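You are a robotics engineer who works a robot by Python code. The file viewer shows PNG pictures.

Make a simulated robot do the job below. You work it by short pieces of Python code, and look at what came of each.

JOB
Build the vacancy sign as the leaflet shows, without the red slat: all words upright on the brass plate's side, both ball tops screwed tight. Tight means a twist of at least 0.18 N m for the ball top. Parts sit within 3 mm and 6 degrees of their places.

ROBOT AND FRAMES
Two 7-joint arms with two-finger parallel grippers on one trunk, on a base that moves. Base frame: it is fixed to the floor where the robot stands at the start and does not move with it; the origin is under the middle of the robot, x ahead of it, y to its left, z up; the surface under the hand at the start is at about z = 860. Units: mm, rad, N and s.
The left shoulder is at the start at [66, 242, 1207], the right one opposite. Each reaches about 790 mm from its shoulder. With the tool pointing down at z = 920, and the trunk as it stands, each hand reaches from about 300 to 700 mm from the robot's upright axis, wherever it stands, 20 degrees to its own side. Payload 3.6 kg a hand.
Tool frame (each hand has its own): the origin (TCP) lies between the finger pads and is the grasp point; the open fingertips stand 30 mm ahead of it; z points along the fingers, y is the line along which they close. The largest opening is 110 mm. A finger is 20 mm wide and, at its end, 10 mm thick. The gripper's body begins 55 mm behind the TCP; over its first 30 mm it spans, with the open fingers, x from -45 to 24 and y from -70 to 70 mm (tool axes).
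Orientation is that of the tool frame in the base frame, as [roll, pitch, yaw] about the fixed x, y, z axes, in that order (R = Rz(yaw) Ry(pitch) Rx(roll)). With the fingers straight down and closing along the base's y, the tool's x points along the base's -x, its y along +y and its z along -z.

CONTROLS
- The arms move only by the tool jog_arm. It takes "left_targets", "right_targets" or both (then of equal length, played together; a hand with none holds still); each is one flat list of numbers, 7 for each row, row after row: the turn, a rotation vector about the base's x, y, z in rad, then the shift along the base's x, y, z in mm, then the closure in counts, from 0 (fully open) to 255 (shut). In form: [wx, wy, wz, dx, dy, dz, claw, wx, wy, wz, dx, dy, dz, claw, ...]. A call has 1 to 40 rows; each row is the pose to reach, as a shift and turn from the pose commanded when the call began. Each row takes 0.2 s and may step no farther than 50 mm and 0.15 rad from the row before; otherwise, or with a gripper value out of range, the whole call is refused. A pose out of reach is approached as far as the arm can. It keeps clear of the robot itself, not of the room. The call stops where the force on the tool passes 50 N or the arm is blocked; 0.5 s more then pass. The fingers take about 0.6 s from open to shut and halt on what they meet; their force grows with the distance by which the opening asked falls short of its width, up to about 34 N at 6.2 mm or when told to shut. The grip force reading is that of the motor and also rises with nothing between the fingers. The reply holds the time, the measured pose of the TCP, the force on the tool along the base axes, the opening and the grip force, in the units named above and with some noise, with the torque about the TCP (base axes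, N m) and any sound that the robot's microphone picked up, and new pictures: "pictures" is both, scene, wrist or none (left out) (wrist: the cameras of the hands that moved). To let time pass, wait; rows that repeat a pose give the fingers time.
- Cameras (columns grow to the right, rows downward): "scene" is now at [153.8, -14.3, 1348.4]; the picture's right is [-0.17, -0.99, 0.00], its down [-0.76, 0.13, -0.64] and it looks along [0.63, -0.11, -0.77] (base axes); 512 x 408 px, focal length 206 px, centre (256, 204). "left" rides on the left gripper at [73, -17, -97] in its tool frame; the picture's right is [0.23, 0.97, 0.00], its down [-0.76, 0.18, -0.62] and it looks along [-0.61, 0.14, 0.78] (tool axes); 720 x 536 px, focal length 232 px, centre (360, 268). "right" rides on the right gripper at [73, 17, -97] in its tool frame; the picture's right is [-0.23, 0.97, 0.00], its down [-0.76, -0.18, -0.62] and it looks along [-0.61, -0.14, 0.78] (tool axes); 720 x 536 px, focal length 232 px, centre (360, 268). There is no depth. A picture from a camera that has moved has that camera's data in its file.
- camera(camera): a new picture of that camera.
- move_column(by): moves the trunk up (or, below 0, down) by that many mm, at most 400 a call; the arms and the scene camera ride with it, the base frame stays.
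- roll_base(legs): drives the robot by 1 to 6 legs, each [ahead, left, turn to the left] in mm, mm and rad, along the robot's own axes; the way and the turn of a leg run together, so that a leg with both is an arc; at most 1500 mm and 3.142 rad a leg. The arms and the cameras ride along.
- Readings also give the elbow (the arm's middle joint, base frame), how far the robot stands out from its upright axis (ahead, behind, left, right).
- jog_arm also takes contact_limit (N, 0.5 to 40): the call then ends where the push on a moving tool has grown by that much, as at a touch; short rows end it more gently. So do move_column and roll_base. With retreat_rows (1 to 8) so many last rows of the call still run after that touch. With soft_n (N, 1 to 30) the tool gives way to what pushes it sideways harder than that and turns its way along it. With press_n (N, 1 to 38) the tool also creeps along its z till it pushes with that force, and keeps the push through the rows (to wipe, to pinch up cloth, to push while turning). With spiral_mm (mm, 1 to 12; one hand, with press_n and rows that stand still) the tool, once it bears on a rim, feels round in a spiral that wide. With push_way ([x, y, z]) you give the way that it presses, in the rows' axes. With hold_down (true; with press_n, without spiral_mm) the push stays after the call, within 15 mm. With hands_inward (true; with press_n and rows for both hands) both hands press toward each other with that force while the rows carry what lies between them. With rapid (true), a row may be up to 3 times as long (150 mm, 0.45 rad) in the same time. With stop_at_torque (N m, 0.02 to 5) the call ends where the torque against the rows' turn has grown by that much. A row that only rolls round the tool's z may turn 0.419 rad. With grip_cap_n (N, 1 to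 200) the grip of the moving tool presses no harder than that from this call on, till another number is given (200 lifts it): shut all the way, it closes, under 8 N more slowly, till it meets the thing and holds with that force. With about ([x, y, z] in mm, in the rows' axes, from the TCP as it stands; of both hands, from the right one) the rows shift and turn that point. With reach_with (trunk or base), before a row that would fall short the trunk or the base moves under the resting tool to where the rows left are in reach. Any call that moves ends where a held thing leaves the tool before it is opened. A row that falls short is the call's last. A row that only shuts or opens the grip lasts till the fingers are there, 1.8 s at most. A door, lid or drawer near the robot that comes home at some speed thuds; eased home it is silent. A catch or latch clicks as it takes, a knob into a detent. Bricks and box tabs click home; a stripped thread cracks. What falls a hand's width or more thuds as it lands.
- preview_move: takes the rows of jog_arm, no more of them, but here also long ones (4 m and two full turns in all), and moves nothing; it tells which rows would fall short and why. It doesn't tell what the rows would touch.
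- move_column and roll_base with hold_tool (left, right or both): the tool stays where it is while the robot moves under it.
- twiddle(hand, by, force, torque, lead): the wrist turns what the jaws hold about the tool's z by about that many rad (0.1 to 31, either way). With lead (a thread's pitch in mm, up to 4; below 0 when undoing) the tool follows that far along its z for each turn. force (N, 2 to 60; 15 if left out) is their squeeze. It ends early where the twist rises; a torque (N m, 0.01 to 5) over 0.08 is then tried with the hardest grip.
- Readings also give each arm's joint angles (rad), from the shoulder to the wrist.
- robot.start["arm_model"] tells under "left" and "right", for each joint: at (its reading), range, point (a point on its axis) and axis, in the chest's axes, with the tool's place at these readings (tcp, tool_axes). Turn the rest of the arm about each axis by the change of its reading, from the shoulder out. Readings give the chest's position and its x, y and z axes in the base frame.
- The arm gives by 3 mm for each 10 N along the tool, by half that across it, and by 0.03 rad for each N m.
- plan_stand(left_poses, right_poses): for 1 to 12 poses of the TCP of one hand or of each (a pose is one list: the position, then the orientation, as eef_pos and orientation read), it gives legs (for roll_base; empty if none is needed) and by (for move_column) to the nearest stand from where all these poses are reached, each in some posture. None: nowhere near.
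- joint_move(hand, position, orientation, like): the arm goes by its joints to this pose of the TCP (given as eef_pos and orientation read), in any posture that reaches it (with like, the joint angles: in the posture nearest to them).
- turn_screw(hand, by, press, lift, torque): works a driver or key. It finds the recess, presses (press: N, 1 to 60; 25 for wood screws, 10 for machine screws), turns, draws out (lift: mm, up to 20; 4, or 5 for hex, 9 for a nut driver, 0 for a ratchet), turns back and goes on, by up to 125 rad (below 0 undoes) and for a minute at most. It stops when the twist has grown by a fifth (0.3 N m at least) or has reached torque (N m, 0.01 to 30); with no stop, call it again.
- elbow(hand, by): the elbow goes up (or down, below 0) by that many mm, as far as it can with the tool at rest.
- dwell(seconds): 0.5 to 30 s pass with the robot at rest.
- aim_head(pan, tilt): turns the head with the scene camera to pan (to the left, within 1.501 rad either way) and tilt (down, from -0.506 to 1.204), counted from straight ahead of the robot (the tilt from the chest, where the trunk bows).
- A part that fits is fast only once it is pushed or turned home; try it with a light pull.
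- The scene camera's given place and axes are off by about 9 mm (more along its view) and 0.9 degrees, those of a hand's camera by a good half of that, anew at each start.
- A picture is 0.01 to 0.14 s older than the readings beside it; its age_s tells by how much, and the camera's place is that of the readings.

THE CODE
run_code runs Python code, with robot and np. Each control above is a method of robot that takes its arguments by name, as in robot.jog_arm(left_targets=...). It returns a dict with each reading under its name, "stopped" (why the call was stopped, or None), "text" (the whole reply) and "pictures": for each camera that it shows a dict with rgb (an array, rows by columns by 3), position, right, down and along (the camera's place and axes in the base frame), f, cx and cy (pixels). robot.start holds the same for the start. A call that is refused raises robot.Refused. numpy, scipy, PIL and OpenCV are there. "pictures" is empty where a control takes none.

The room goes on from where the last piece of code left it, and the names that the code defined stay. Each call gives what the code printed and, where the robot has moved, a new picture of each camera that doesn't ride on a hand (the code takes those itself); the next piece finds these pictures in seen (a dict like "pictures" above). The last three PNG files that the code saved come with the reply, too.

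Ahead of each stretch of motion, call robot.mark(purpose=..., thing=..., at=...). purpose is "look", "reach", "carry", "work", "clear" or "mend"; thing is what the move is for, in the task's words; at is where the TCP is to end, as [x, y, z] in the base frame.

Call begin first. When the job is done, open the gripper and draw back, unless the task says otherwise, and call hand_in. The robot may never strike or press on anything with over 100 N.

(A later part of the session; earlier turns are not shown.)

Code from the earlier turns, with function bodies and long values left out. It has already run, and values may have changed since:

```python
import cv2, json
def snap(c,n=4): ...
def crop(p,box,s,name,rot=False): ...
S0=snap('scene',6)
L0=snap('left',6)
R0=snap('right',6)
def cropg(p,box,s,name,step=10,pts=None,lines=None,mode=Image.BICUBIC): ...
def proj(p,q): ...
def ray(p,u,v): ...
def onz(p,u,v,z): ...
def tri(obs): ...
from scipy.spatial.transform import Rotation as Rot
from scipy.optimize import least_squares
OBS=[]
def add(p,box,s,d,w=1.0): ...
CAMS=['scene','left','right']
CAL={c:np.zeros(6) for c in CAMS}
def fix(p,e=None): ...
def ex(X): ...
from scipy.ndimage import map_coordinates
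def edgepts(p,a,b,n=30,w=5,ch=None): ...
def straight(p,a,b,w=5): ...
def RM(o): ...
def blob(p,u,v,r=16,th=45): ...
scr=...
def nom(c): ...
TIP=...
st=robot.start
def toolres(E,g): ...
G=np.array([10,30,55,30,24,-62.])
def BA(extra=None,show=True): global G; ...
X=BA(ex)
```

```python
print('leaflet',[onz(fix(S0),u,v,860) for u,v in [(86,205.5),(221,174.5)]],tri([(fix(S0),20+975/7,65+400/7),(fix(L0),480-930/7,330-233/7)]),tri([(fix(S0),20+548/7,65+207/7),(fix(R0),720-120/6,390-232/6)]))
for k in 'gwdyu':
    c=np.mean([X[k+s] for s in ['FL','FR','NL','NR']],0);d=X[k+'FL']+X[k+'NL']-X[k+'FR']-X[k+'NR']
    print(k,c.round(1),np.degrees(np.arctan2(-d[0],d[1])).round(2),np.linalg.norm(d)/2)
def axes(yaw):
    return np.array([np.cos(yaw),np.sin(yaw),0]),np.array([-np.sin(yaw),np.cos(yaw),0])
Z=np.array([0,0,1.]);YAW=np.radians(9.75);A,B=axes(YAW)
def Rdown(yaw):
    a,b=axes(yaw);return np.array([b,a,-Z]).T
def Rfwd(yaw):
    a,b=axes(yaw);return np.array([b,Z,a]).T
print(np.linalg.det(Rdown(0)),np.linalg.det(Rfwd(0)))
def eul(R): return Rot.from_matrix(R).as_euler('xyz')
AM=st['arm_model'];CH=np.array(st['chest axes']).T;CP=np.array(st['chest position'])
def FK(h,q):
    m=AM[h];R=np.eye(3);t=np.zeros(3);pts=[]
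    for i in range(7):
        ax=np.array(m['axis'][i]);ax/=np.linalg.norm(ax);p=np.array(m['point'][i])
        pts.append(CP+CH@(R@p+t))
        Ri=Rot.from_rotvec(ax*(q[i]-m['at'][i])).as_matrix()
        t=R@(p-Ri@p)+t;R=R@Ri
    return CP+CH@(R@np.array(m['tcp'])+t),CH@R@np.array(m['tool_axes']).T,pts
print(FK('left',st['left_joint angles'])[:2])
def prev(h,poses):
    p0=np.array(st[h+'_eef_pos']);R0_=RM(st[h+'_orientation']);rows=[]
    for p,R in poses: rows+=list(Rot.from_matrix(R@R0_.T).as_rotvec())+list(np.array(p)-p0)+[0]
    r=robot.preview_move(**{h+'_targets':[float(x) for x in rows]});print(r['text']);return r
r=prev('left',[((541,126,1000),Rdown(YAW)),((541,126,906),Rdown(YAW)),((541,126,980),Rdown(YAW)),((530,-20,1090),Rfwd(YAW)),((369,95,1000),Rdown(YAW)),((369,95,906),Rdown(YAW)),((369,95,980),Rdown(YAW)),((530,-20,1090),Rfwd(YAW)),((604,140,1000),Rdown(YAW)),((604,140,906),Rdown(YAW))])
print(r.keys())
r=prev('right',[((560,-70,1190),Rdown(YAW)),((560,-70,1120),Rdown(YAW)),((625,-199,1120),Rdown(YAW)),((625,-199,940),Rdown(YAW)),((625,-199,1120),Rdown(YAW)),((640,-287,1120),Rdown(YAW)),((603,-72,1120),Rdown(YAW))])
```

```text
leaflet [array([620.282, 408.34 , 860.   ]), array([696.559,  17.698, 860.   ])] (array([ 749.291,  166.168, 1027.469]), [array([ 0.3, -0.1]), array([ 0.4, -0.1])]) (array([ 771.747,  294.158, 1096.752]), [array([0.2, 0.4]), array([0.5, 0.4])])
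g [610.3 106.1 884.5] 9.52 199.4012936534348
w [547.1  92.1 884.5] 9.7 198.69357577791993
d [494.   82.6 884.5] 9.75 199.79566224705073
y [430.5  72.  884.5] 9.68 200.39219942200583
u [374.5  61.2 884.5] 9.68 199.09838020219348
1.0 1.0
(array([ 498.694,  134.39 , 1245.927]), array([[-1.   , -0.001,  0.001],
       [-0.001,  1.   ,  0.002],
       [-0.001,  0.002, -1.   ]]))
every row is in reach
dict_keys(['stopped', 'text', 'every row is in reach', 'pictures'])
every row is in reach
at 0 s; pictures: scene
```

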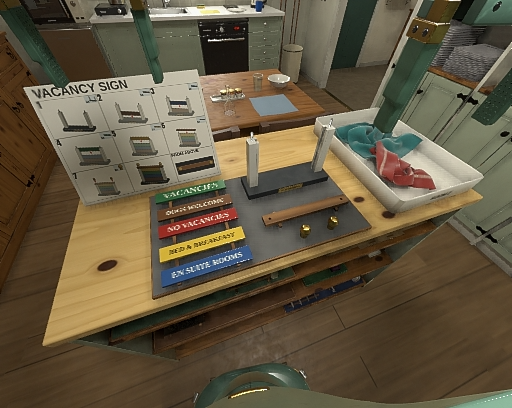

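```python
from scipy.ndimage import gaussian_filter1d
CMD={h:[np.array(st[h+'_eef_pos']),np.diag([-1.,1,-1]),0.] for h in ['left','right']}
LAST=st
def claw(w): return float(np.clip(255*(1-w/110),0,255))
def meas(h,r=None):
    r=r or LAST; return np.array(r[h+'_eef_pos']),RM(r[h+'_orientation'])
def dense(h,wps,v,w,blend):
    P=[CMD[h][0]];Rs=[CMD[h][1]];C=[CMD[h][2]]
    for p,R,o in wps: P.append(np.array(p,float));Rs.append(Rs[-1] if R is None else R);C.append(C[-1] if o is None else claw(o))
    T=[0]
    for i in range(1,len(P)): T.append(T[-1]+max(np.linalg.norm(P[i]-P[i-1])/v,Rot.from_matrix(Rs[i]@Rs[i-1].T).magnitude()/w,.05))
    from scipy.spatial.transform import Slerp
    t=np.linspace(0,T[-1],400)
    q=Slerp(T,Rot.from_matrix(np.array(Rs)))(np.clip(t,0,T[-1])).as_quat()
    for i in range(1,400):
        if q[i]@q[i-1]<0:q[i]*=-1
    D=np.c_[np.array([np.interp(t,T,np.array(P)[:,i]) for i in range(3)]).T,q,np.interp(t,T,C)]
    if blend and len(wps)>1:
        E=np.r_[2*D[0]-D[:0:-1],D,2*D[-1]-D[-2::-1]]
        D=gaussian_filter1d(E,min(blend/T[-1]*400,90),axis=0)[399:799]
    return D,T[-1]
def plan(left=None,right=None,v=42,w=.135,blend=.5,hold=0):
    W={h:x for h,x in [('left',left),('right',right)] if x}
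    DD={h:dense(h,x,v,w,blend) for h,x in W.items()}
    T=max(d[1] for d in DD.values());n=int(np.ceil(T+(1.7 if T>2 else .6 if T>.6 else 0)))
    sp=np.array([min(1,(i+1)/2.6,(n-i)/2.6) for i in range(n)]);f=np.cumsum(sp)/sp.sum()
    out={}
    for h,(D,_) in DD.items():
        S=np.array([np.interp(f*399,np.arange(400),D[:,i]) for i in range(8)]).T
        S=np.r_[S,np.repeat(S[-1:],hold,0)]
        out[h]=[(s[:3],Rot.from_quat(s[3:7]).as_matrix(),float(np.clip(s[7],0,255))) for s in S]
    return out
def report(r,hs=('left','right')):
    print('t',r['time'],'stopped:',r['stopped'],[l for l in r['text'].split('\n') if 'sound' in l or 'heard' in l])
    for h in hs:
        p,R=meas(h,r)
        print(' ',h,p,'err',(p-CMD[h][0]).round(1),(1000*Rot.from_matrix(R@CMD[h][1].T).as_rotvec()).round(1),'F',r[h+'_wrist_force'],'M',r[h+'_moment'],'open',r[h+'_opening'],r[h+'_grasp_force'])
def play(out,quiet=False,**kw):
    global LAST
    n=len(next(iter(out.values())))
    for i0 in range(0,n,40):
        args={}
        for h,S in out.items():
            rows=[]
            for p,R,c in S[i0:i0+40]: rows+=list(Rot.from_matrix(R@CMD[h][1].T).as_rotvec())+list(p-CMD[h][0])+[c]
            args[h+'_targets']=[float(x) for x in rows]
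        r=robot.jog_arm(**args,**kw);LAST=r
        for h,S in out.items(): CMD[h]=list(S[i0:i0+40][-1])
        if not quiet: report(r,out.keys())
        if r['stopped']:
            for h in out: CMD[h][0],CMD[h][1]=meas(h)
            break
    return r
def go(left=None,right=None,v=42,w=.135,blend=.5,hold=0,**kw): return play(plan(left,right,v,w,blend,hold),**kw)
def grip(h,o,**kw): return play({h:[(CMD[h][0],CMD[h][1],claw(o))]},**kw)
def shot(c,n=3):
    p=snap(c,n);p['cam']=c;p['r']=LAST;return p
def mark(pu,th,at): robot.mark(purpose=pu,thing=th,at=[float(x) for x in at])
def full(p,name,s=2,**k): cropg(fix(p),(0,0,p['rgb'].shape[1],p['rgb'].shape[0]),s,name,step=50,**k)
SC={k:np.mean([X[k+s] for s in ['FL','FR','NL','NR']],0) for k in 'gwdyu'}
H=np.array([555,-35,1095.])
gl=SC['w']+35*B;gl[2]=955
WAIT=H-20*B+75*Z
mark('reach','brown slat',gl)
r=go(left=[(gl+[0,0,70],Rdown(YAW),46),(gl,None,None)],right=[(WAIT,Rdown(YAW),40)])
print(r['text'])
L1=shot('left');R1=shot('right');S1=shot('scene')
full(L1,'a.png',pts=X.values());full(R1,'b.png',pts=X.values());full(S1,'c.png')
```

```text
t 4.2 stopped: None []
  left [543.1 127.7 955.9] err [1.9 1.1 0.9] [4.8 1.4 5. ] F [0.5, 0.2, -0.4] M [0.01, 0.01, 0.01] open 46.2 0.1
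  right [ 558.7  -54.3 1169.9] err [ 0.3  0.4 -0.1] [2.9 1.1 1. ] F [-1.1, 0.1, -0.3] M [-0.02, 0.0, -0.02] open 38.9 0.0
time: 4.2
left_eef_pos: [543.1, 127.7, 955.9]
left_orientation: [-3.141, -0.005, 1.746]
left_wrist_force: [0.5, 0.2, -0.4]
left_moment: [0.01, 0.01, 0.01]
left_opening: 46.2
left_grasp_force: 0.1
left_joint angles: [1.41, 0.424, -1.316, 1.421, 1.974, -2.042, 0.239]
left_elbow: [353.1, 345.3, 1129.2]
right_eef_pos: [558.7, -54.3, 1169.9]
right_orientation: [-3.141, -0.003, 1.742]
right_wrist_force: [-1.1, 0.1, -0.3]
right_moment: [-0.02, 0.0, -0.02]
right_opening: 38.9
right_grasp_force: 0.0
right_joint angles: [1.963, 0.161, -1.492, 1.061, -2.211, 2.258, -1.627]
right_elbow: [363.3, -262.0, 1289.3]
left joints allow a turn about the tool's z of: [3.491, -3.316]
right joints allow a turn about the tool's z of: [4.887, -1.396]
trunk travel left (down, up): [-322.0, 441.0]
robot x, y, heading: [3.9, 1.0, -0.004]
stands out: [617.0, 270.0, 418.0, 331.0]
chest position: [46.5, 0.8, 1209.3]
chest axes: [[0.9917, 0.0, -0.1289], [0.0, 1.0, -0.0001], [0.1289, 0.0001, 0.9917]]
head pan, tilt: [-0.168, 0.88]
at 4 s; pictures: scene, a.png, b.png, c.png
```

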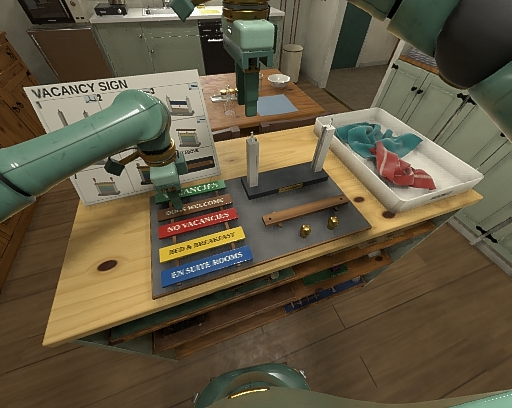

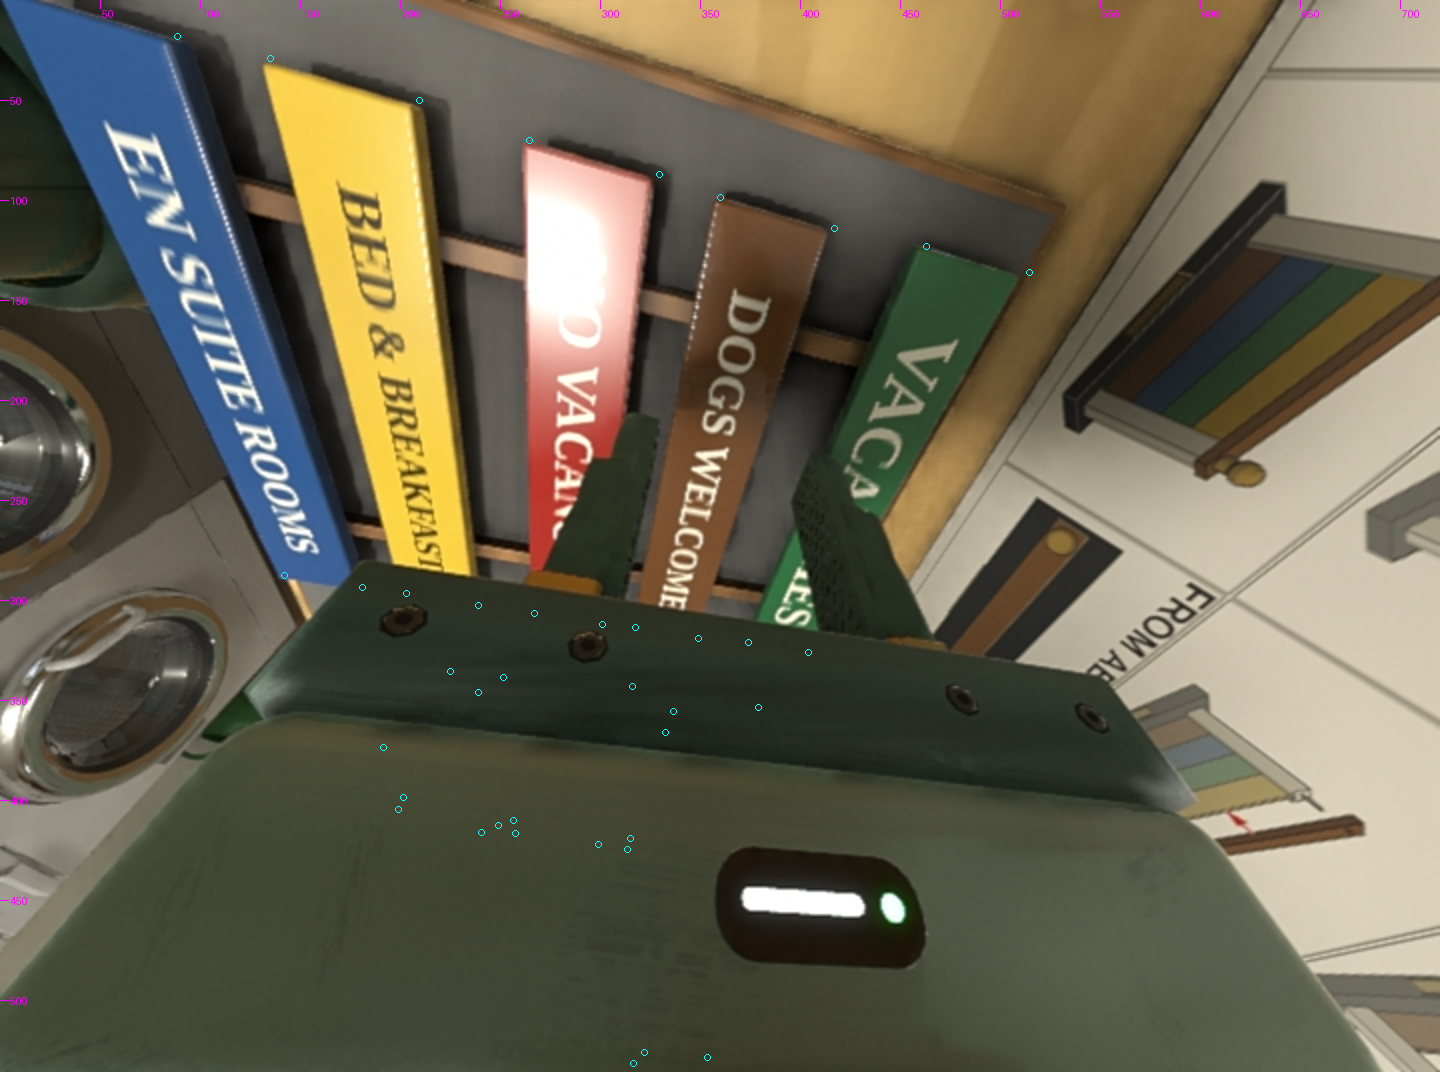

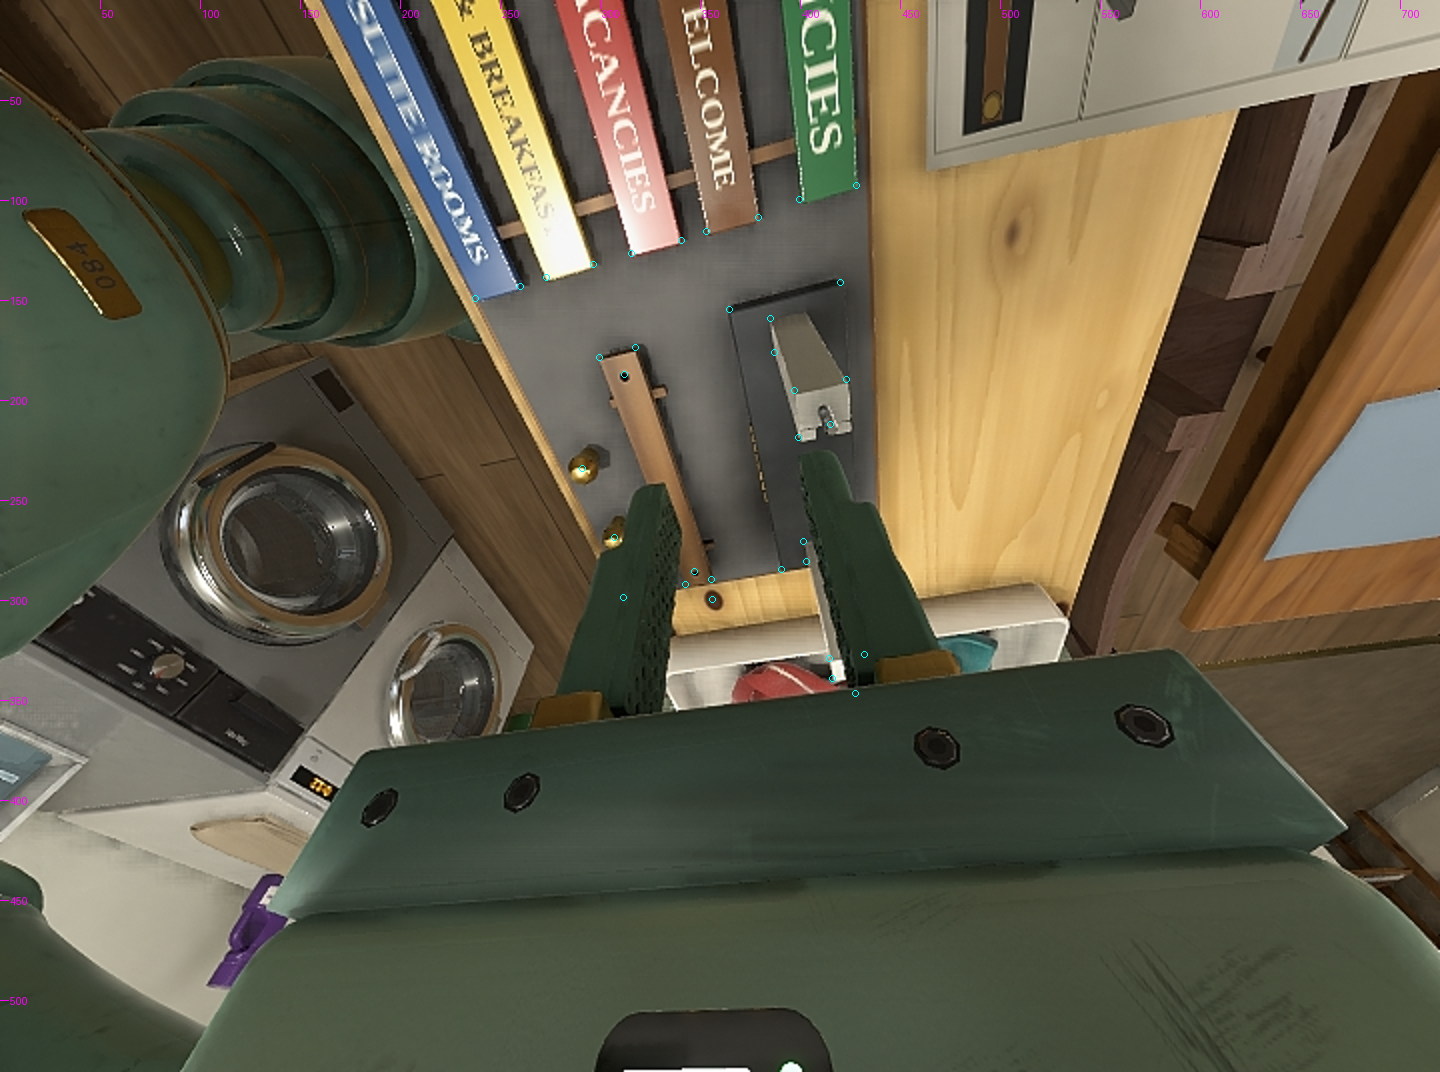

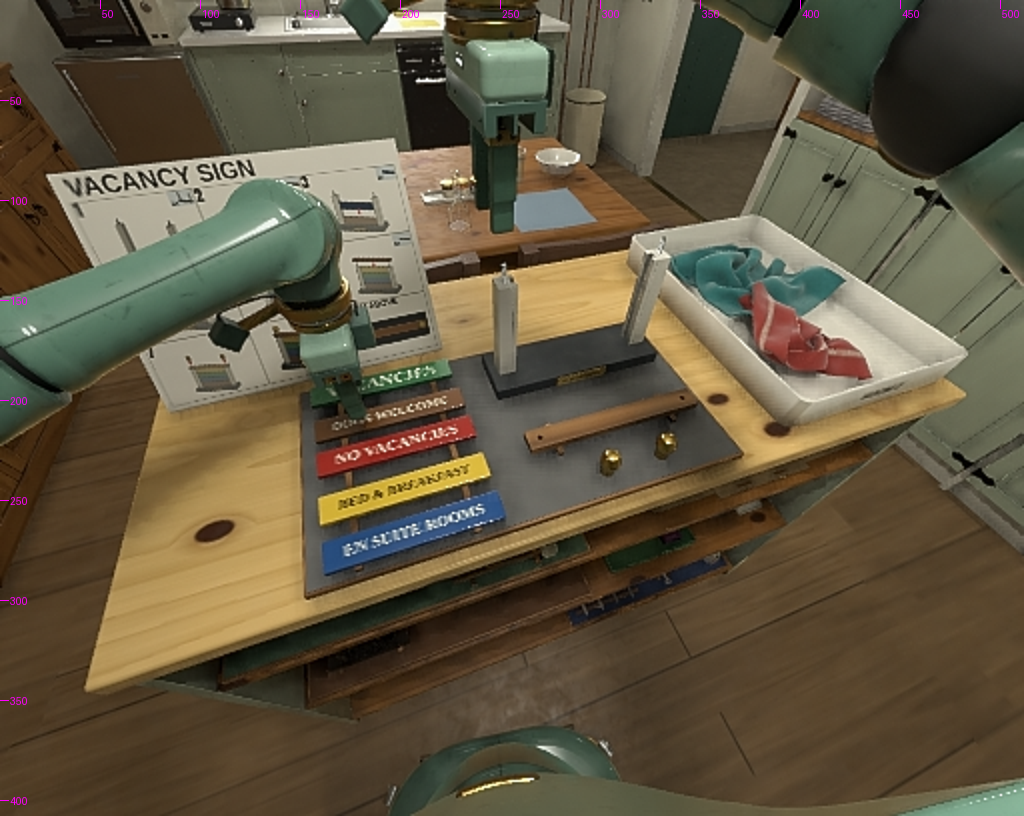

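```python
cropg(L1,(60,0,340,120),5.5,'a.png')
cropg(L1,(330,80,540,180),7,'b.png')
cropg(R1,(225,80,445,310),6,'c.png')
```

```text
at 4 s; pictures: a.png, b.png, c.png
```

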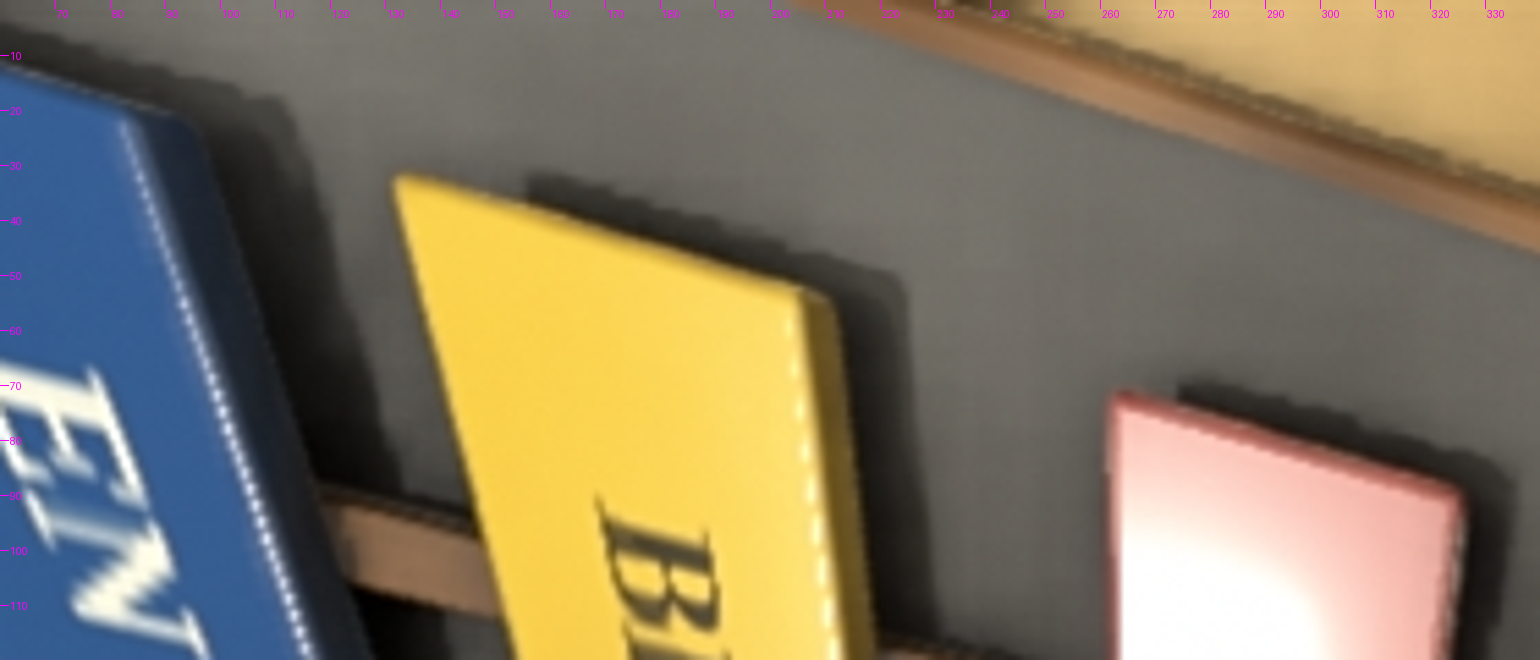

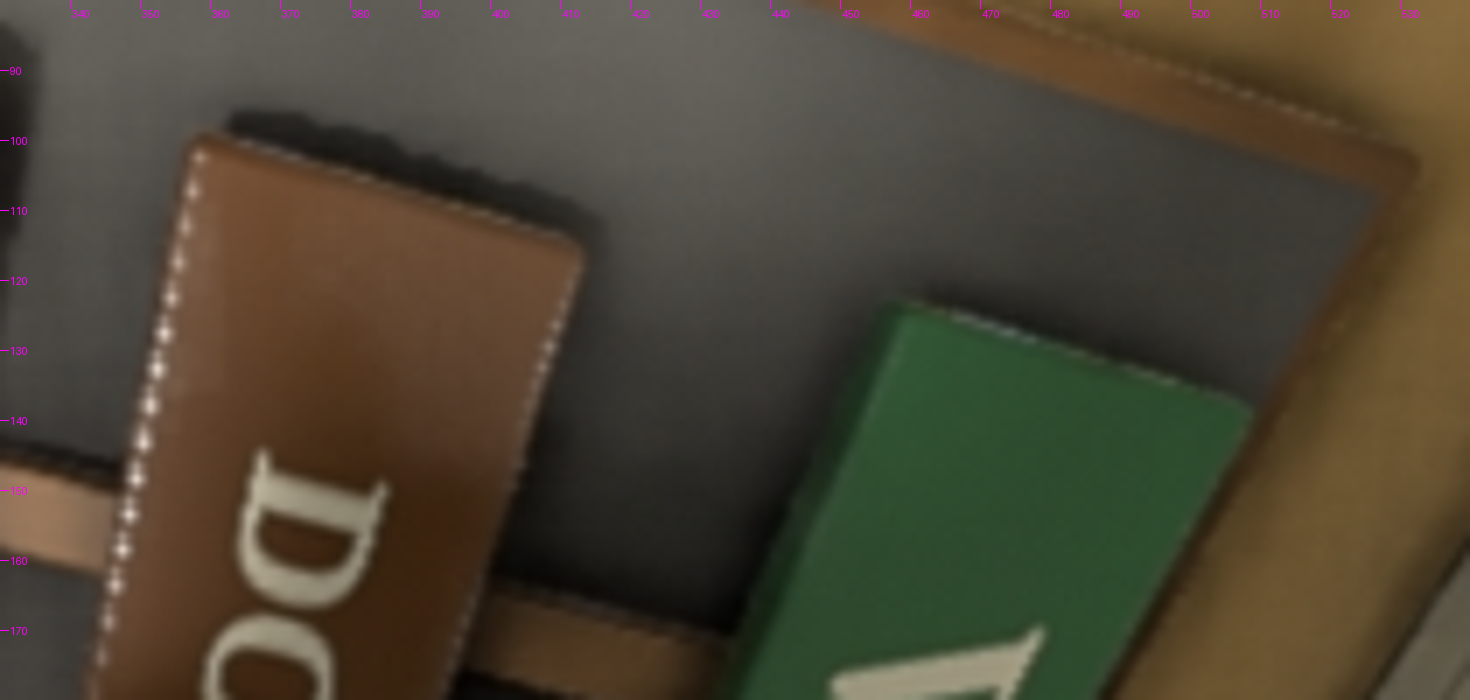

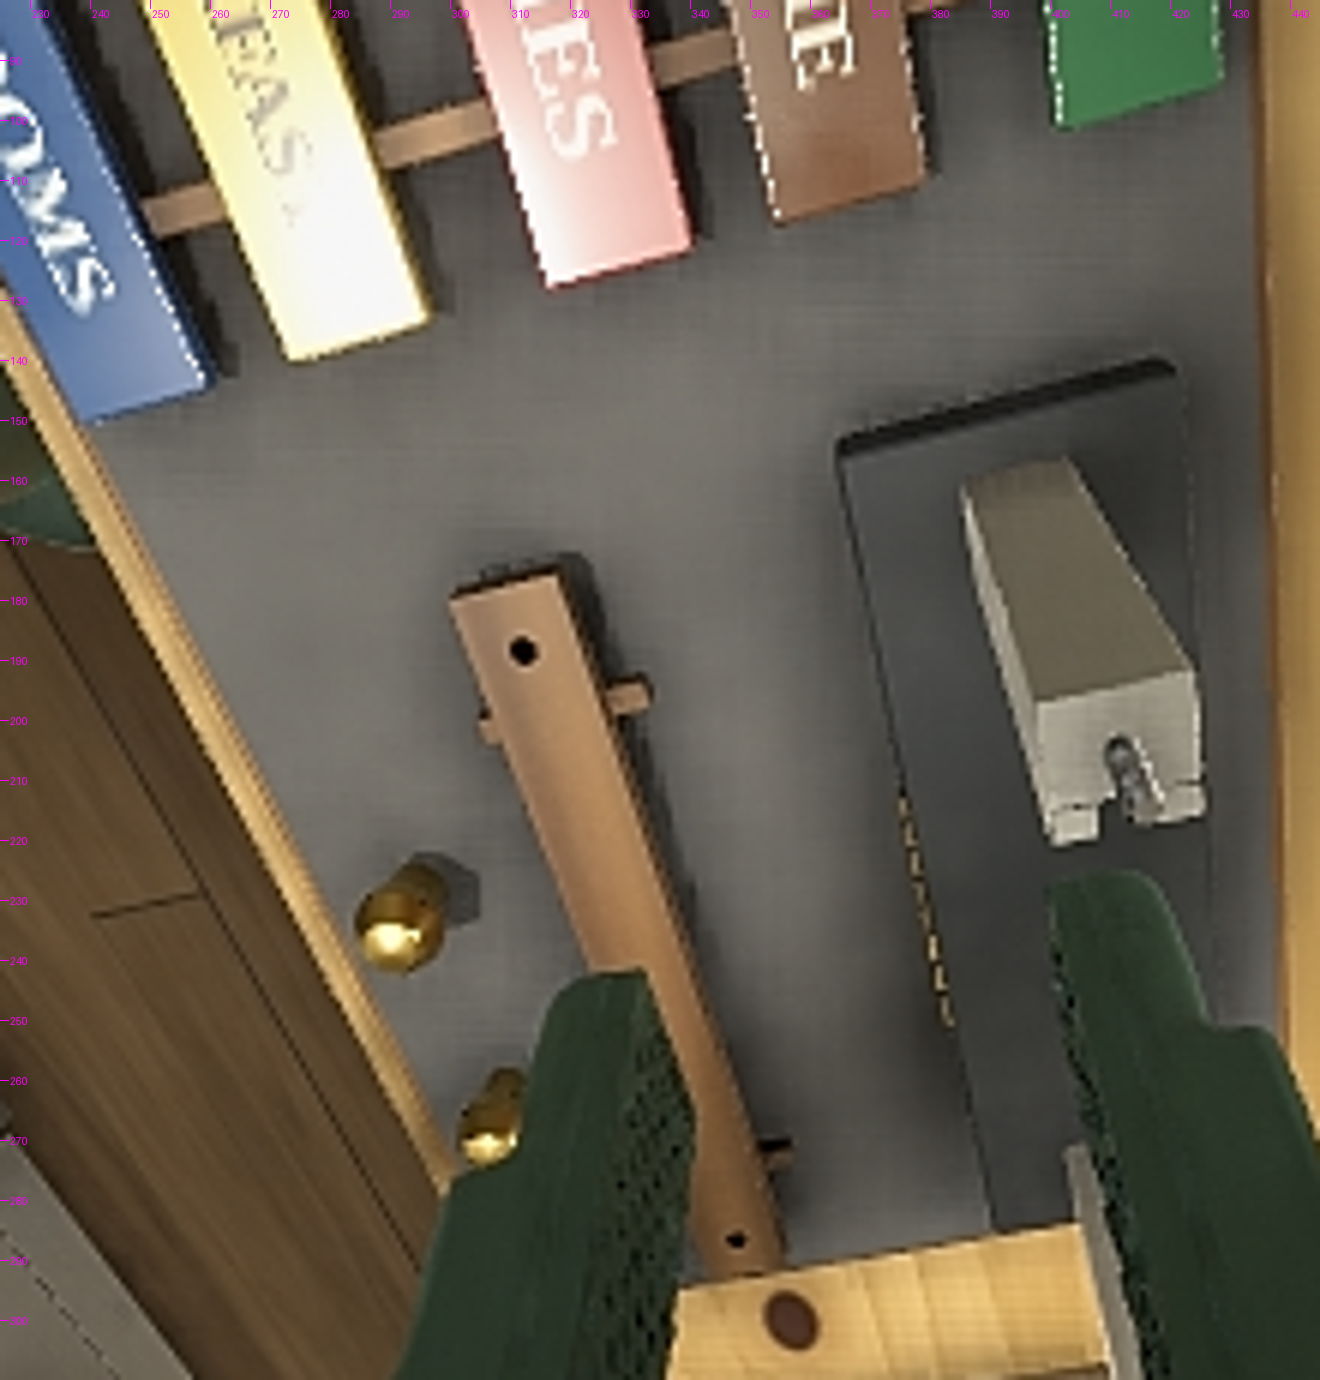

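```python
cropg(R1,(385,180,440,230),20,'a.png',step=5)
cropg(L0,(0,165,60,210),20,'b.png',step=5)
cropg(S1,(150,0,300,130),8,'c.png')
```

```text
at 4 s; pictures: a.png, b.png, c.png
```

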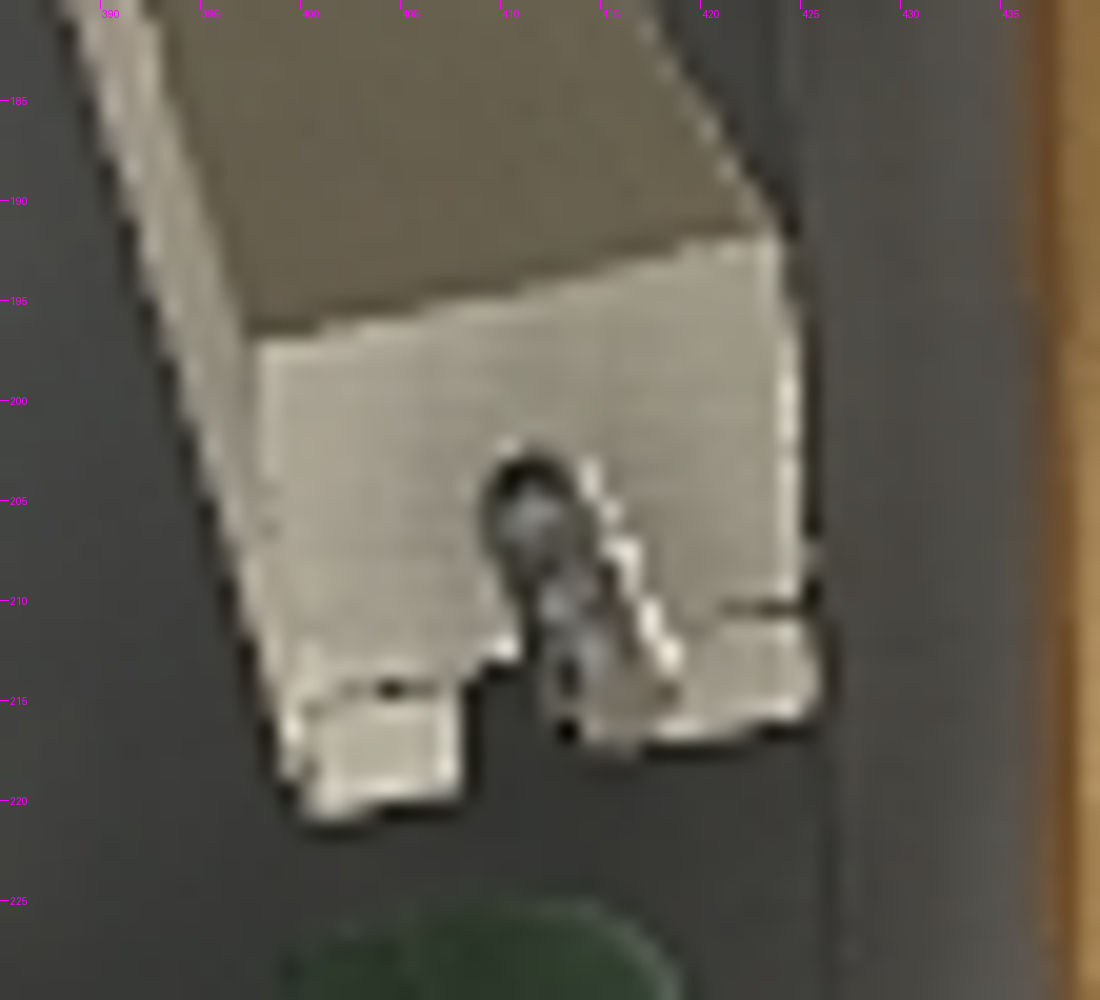

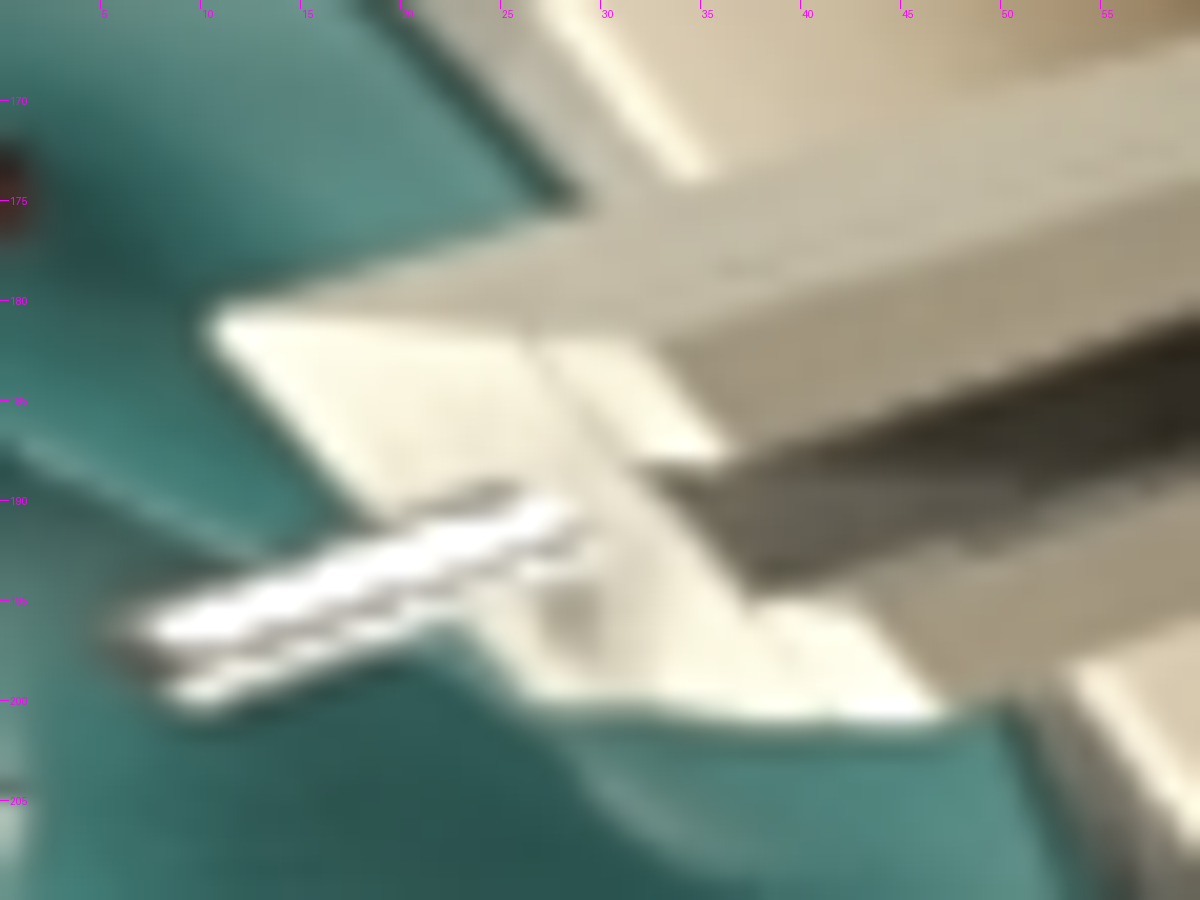

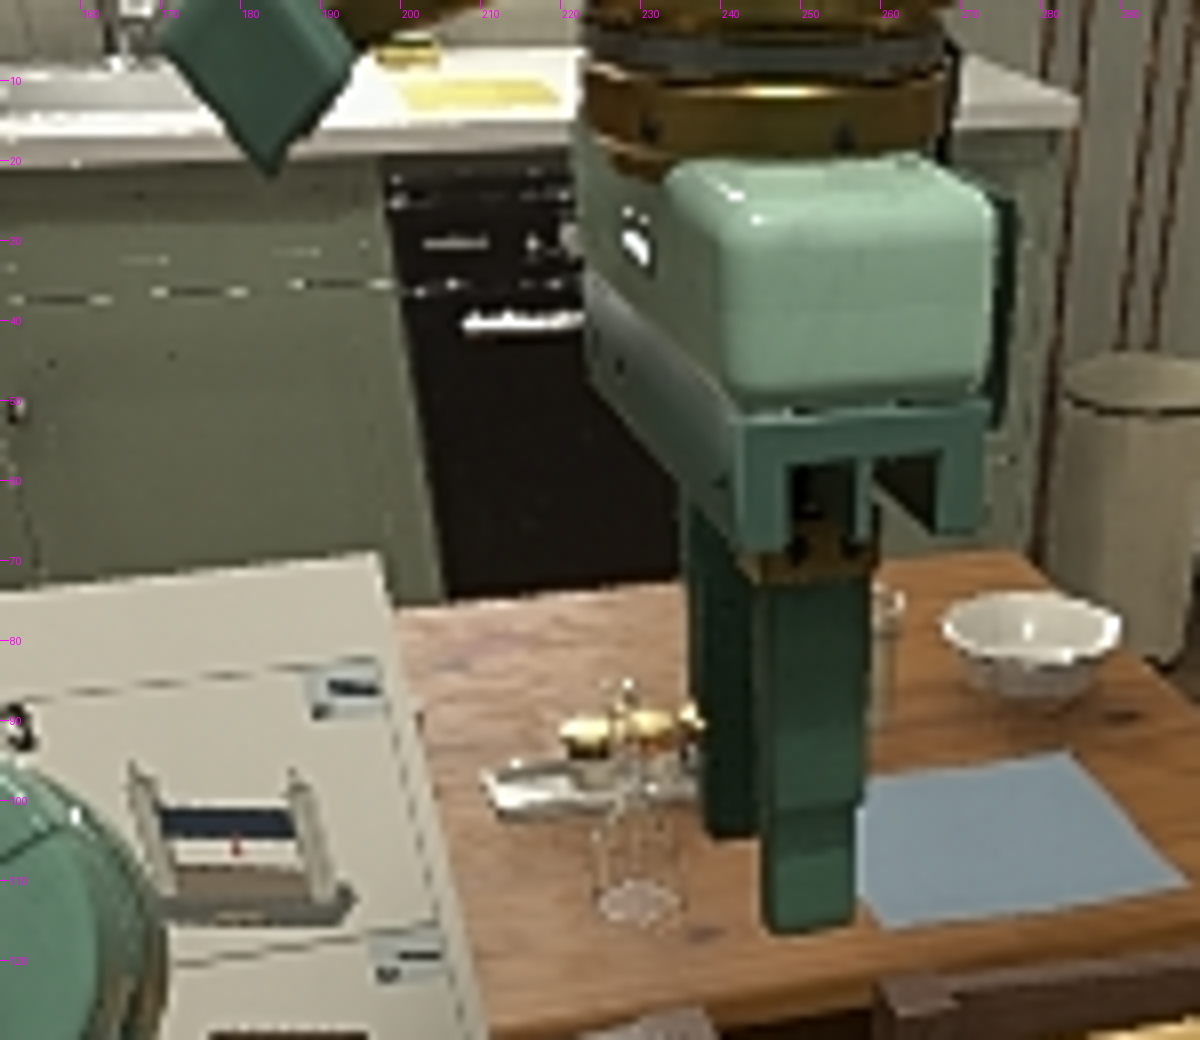

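```python
add(L1,(60,0),5.5,dict(uFL=(122,108),yNL=(390,174),yFL=(800,290),dNL=(1107,391),dFL=(1465,492)),.6)
add(L1,(330,80),7,dict(wNL=(192,133),wFL=(590,243),gNL=(912,300),gFL=(1257,406)),.6)
add(L1,(0,0),2,dict(uNR=(283,579)),.4)
add(R1,(225,80),6,dict(uNR=(84,428),uFR=(210,387),yNR=(288,365),yFR=(431,320),dNR=(546,292),dFR=(695,249),wNR=(777,226),wFR=(926,182),gNR=(1057,132),gFR=(1223,83),rNL=(449,599),rFL=(556,572),hL=(523,650),hR=(737,1240),knot=(791,1320),bNL=(838,459),bFL=(1183,372),qLNL=(965,482),ballL=(399,927),bNR=(994,1233)))
add(R1,(385,180),20,dict(pLNL=(250,338),pLFL=(785,232),pLNR=(295,825),sL=(615,692)))
X=BA(ex)
def AB(p): return np.array([p@A,p@B,p[2]]).round(1)
for k in 'gwdyu':
    c=np.mean([X[k+s] for s in ['FL','FR','NL','NR']],0);d=X[k+'FL']+X[k+'NL']-X[k+'FR']-X[k+'NR'];e=X[k+'FL']-X[k+'NL']+X[k+'FR']-X[k+'NR']
    print(k,AB(c),np.degrees(np.arctan2(-d[0],d[1])).round(2),np.linalg.norm(d)/2,np.linalg.norm(e)/2)
for k in X:
    if k[0] in 'spqhrb':print(k,AB(X[k]))
def onplane(p,u,v,q,n):
    d=ray(p,u,v);return p['position']+d*((q-p['position'])@n)/(d@n)
t,R=meas('right')
for uv in [(170,5),(183.5,22),(194.5,8)]: print(R.T@(onplane(fix(S1),*uv,t+8*A,A)-t))
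print([AB(onz(fix(R1),385+x/20,180+y/20,X['pLNL'][2])) for x,y in [(465,800),(465,690),(820,715)]])
print([AB(onz(fix(L0),x/20,165+y/20,X['pRNL'][2])) for x,y in [(735,465),(630,462),(750,600),(855,600)]])
print(AB(onplane(fix(L1),60+833/5.5,300/5.5,X['yFL'],A)),AB(onplane(fix(L1),60+190/5.5,118/5.5,X['uFL'],A)))
```

```text
{'scene': array([-11.117,   2.932,  27.131,   0.006,   0.011,  -0.015]), 'left': array([-3.304,  1.353,  0.702, -0.006,  0.003, -0.003]), 'right': array([-4.597, -7.851,  5.099,  0.006, -0.004, -0.001])} [  9.485  29.92   45.015  24.678  23.279 -62.824] rms 0.7129144904879975
[[ 0.001  0.097  0.137 -0.377  0.013  0.158]
 [-0.388  0.113 -0.712  0.166 -0.239 -2.421]
 [-0.029  0.002 -0.049  0.055  0.333 -0.071]
 [ 0.626  0.074  0.054 -0.345  0.476  0.773]
 [-0.388 -1.236 -0.016  0.321 -1.25  -0.208]]
[ 0.2  0.1  0.6 -0.5 -0.3 -0.3 -1.1  0.6  0.1 -0.3  0.  -0.  -0.2  0.1
  0.2  0.1  0.2  1.9 -0.4 -0.9 -0.  -0.4  0.6  0.8  0.1 -0.5 -0.  -0.1
  0.1  0.1  0.1  0.4 -0.9  0.3  0.1 -0.7 -0.4 -0.9  1.2 -0.3 -0.2 -0.5
 -0.2]
bFL [640.5 -44.2 891. ]
bNL [558.7 -58.  890.3]
bNR [ 602.5 -312.8  895. ]
ballL [ 422.7 -178.2  898.4]
ballR [ 436.1 -257.   899.8]
dFL [494.2 183.4 886. ]
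dFR [528.1 -13.3 886. ]
dNL [458.8 176.7 885.9]
dNR [492.6 -19.3 886. ]
gFL [609.1 206.3 886.1]
gFR [644.4  10.3 885.9]
gNL [575.2 200.2 885.9]
gNR [609.1   4.2 885.9]
hL [ 473.2 -100.1  890.9]
hR [ 510.3 -314.9  890.9]
knot [ 524.1 -390.   860.2]
mNL [326.4 178.8 868.1]
mNR [ 419.1 -368.2  872.7]
pLFL [ 613.8  -59.7 1039.6]
pLNL [ 588.8  -63.9 1038.8]
pLNR [ 591.9  -88.5 1040.8]
pRFL [ 649.3 -269.4 1040.7]
pRNL [ 623.7 -272.7 1041.2]
pRNR [ 627.9 -298.3 1041.2]
qLNL [588.8 -64.  895.7]
qLNR [591.9 -88.4 897.4]
qRNL [ 623.4 -272.8  898.8]
qRNR [ 627.8 -298.4  899.9]
rFL [485.  -81.1 889.3]
rFR [ 527.5 -328.2  890.5]
rNL [455.8 -86.4 889.8]
rNR [ 498.3 -332.4  892.4]
sL [ 602.7  -72.  1062.8]
sR [ 639.6 -286.4 1062.7]
uFL [374.7 161.6 886.1]
uFR [408.3 -34.5 886. ]
uNL [339.9 154.8 886. ]
uNR [373.9 -40.9 885.9]
wFL [546.8 192.6 885.9]
wFR [580.8  -3.5 886. ]
wNL [512.2 186.1 885.9]
wNR [546.6  -9.7 885.9]
yFL [430.7 172.8 886. ]
yFR [464.4 -24.1 886. ]
yNL [395.7 166.2 885.9]
yNR [429.3 -30.3 886.1]
g [618.5   0.5 886. ] 10.0 199.02523468219152 35.17528444965509
w [554.2  -2.5 885.9] 9.89 198.92352858420375 34.937573334054
d [500.2  -2.9 886. ] 9.78 199.23433613025747 35.99530769446539
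y [435.8  -2.7 886. ] 9.72 199.58520279936624 35.657783658324874
u [379.  -4. 886.] 9.8 198.8288318869198 35.26207925168378
bFL [ 623.8 -152.1  891. ]
bNL [ 540.8 -151.8  890.3]
bNR [ 540.8 -410.3  895. ]
ballL [ 386.4 -247.3  898.4]
ballR [ 386.2 -327.1  899.8]
hL [ 449.4 -178.8  890.9]
hR [ 449.6 -396.7  890.9]
pLFL [ 594.8 -162.8 1039.6]
pLNL [ 569.5 -162.7 1038.8]
pLNR [ 568.3 -187.4 1040.8]
pRFL [ 594.3 -375.4 1040.7]
pRNL [ 568.5 -374.4 1041.2]
pRNR [ 568.3 -400.4 1041.2]
qLNL [ 569.5 -162.8  895.7]
qLNR [ 568.4 -187.4  897.4]
qRNL [ 568.2 -374.5  898.8]
qRNR [ 568.2 -400.4  899.9]
rFL [ 464.3 -162.1  889.3]
rFR [ 464.3 -412.8  890.5]
rNL [ 434.6 -162.3  889.8]
rNR [ 434.8 -412.   892.4]
sL [ 581.8 -173.  1062.8]
sR [ 581.9 -390.6 1062.7]
[  98.151    8.033 -114.737]
[ 85.308   8.03  -97.778]
[  67.659    8.004 -111.395]
[array([ 577.7, -191.3, 1038.8]), array([ 578.3, -185.1, 1038.8]), array([ 596. , -190.6, 1038.8])]
[array([ 575.8, -372.5, 1041.2]), array([ 576. , -379.2, 1041.2]), array([ 585.2, -378.8, 1041.2]), array([ 584.8, -371.9, 1041.2])]
[453.7  96.9 881.5] [396.6  96.1 880.5]
at 4 s; pictures: none, as the robot has not moved
```

```python
def W(a,b,z): return a*A+b*B+z*Z
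SC={k:np.mean([X[k+s] for s in ['FL','FR','NL','NR']],0) for k in 'gwdyu'}
gl=SC['w']+35*B;gl[2]=905
mark('reach','brown slat',gl)
r=go(left=[(gl-[1,.5,0],None,None)],v=22)
L2=shot('left');full(L2,'a.png',pts=X.values())
if r['stopped'] is None and np.linalg.norm(r['left_wrist_force'])<3:
    grip('left',0)
    L3=shot('left');full(L3,'b.png',pts=X.values())
```

```text
t 5.4 stopped: None []
  left [540.4 124.8 905.5] err [ 0.7 -0.6  0.5] [2.3 4.1 3. ] F [-0.4, -1.0, -0.1] M [-0.03, -0.01, -0.01] open 46.2 0.0
t 6.0 stopped: None []
  left [541.7 125.3 905.9] err [ 2.  -0.1  0.9] [2.3 4.1 3. ] F [-0.5, 0.2, 0.5] M [-0.02, 0.02, -0.01] open 35.1 34.0
at 6 s; pictures: scene, a.png, b.png
```

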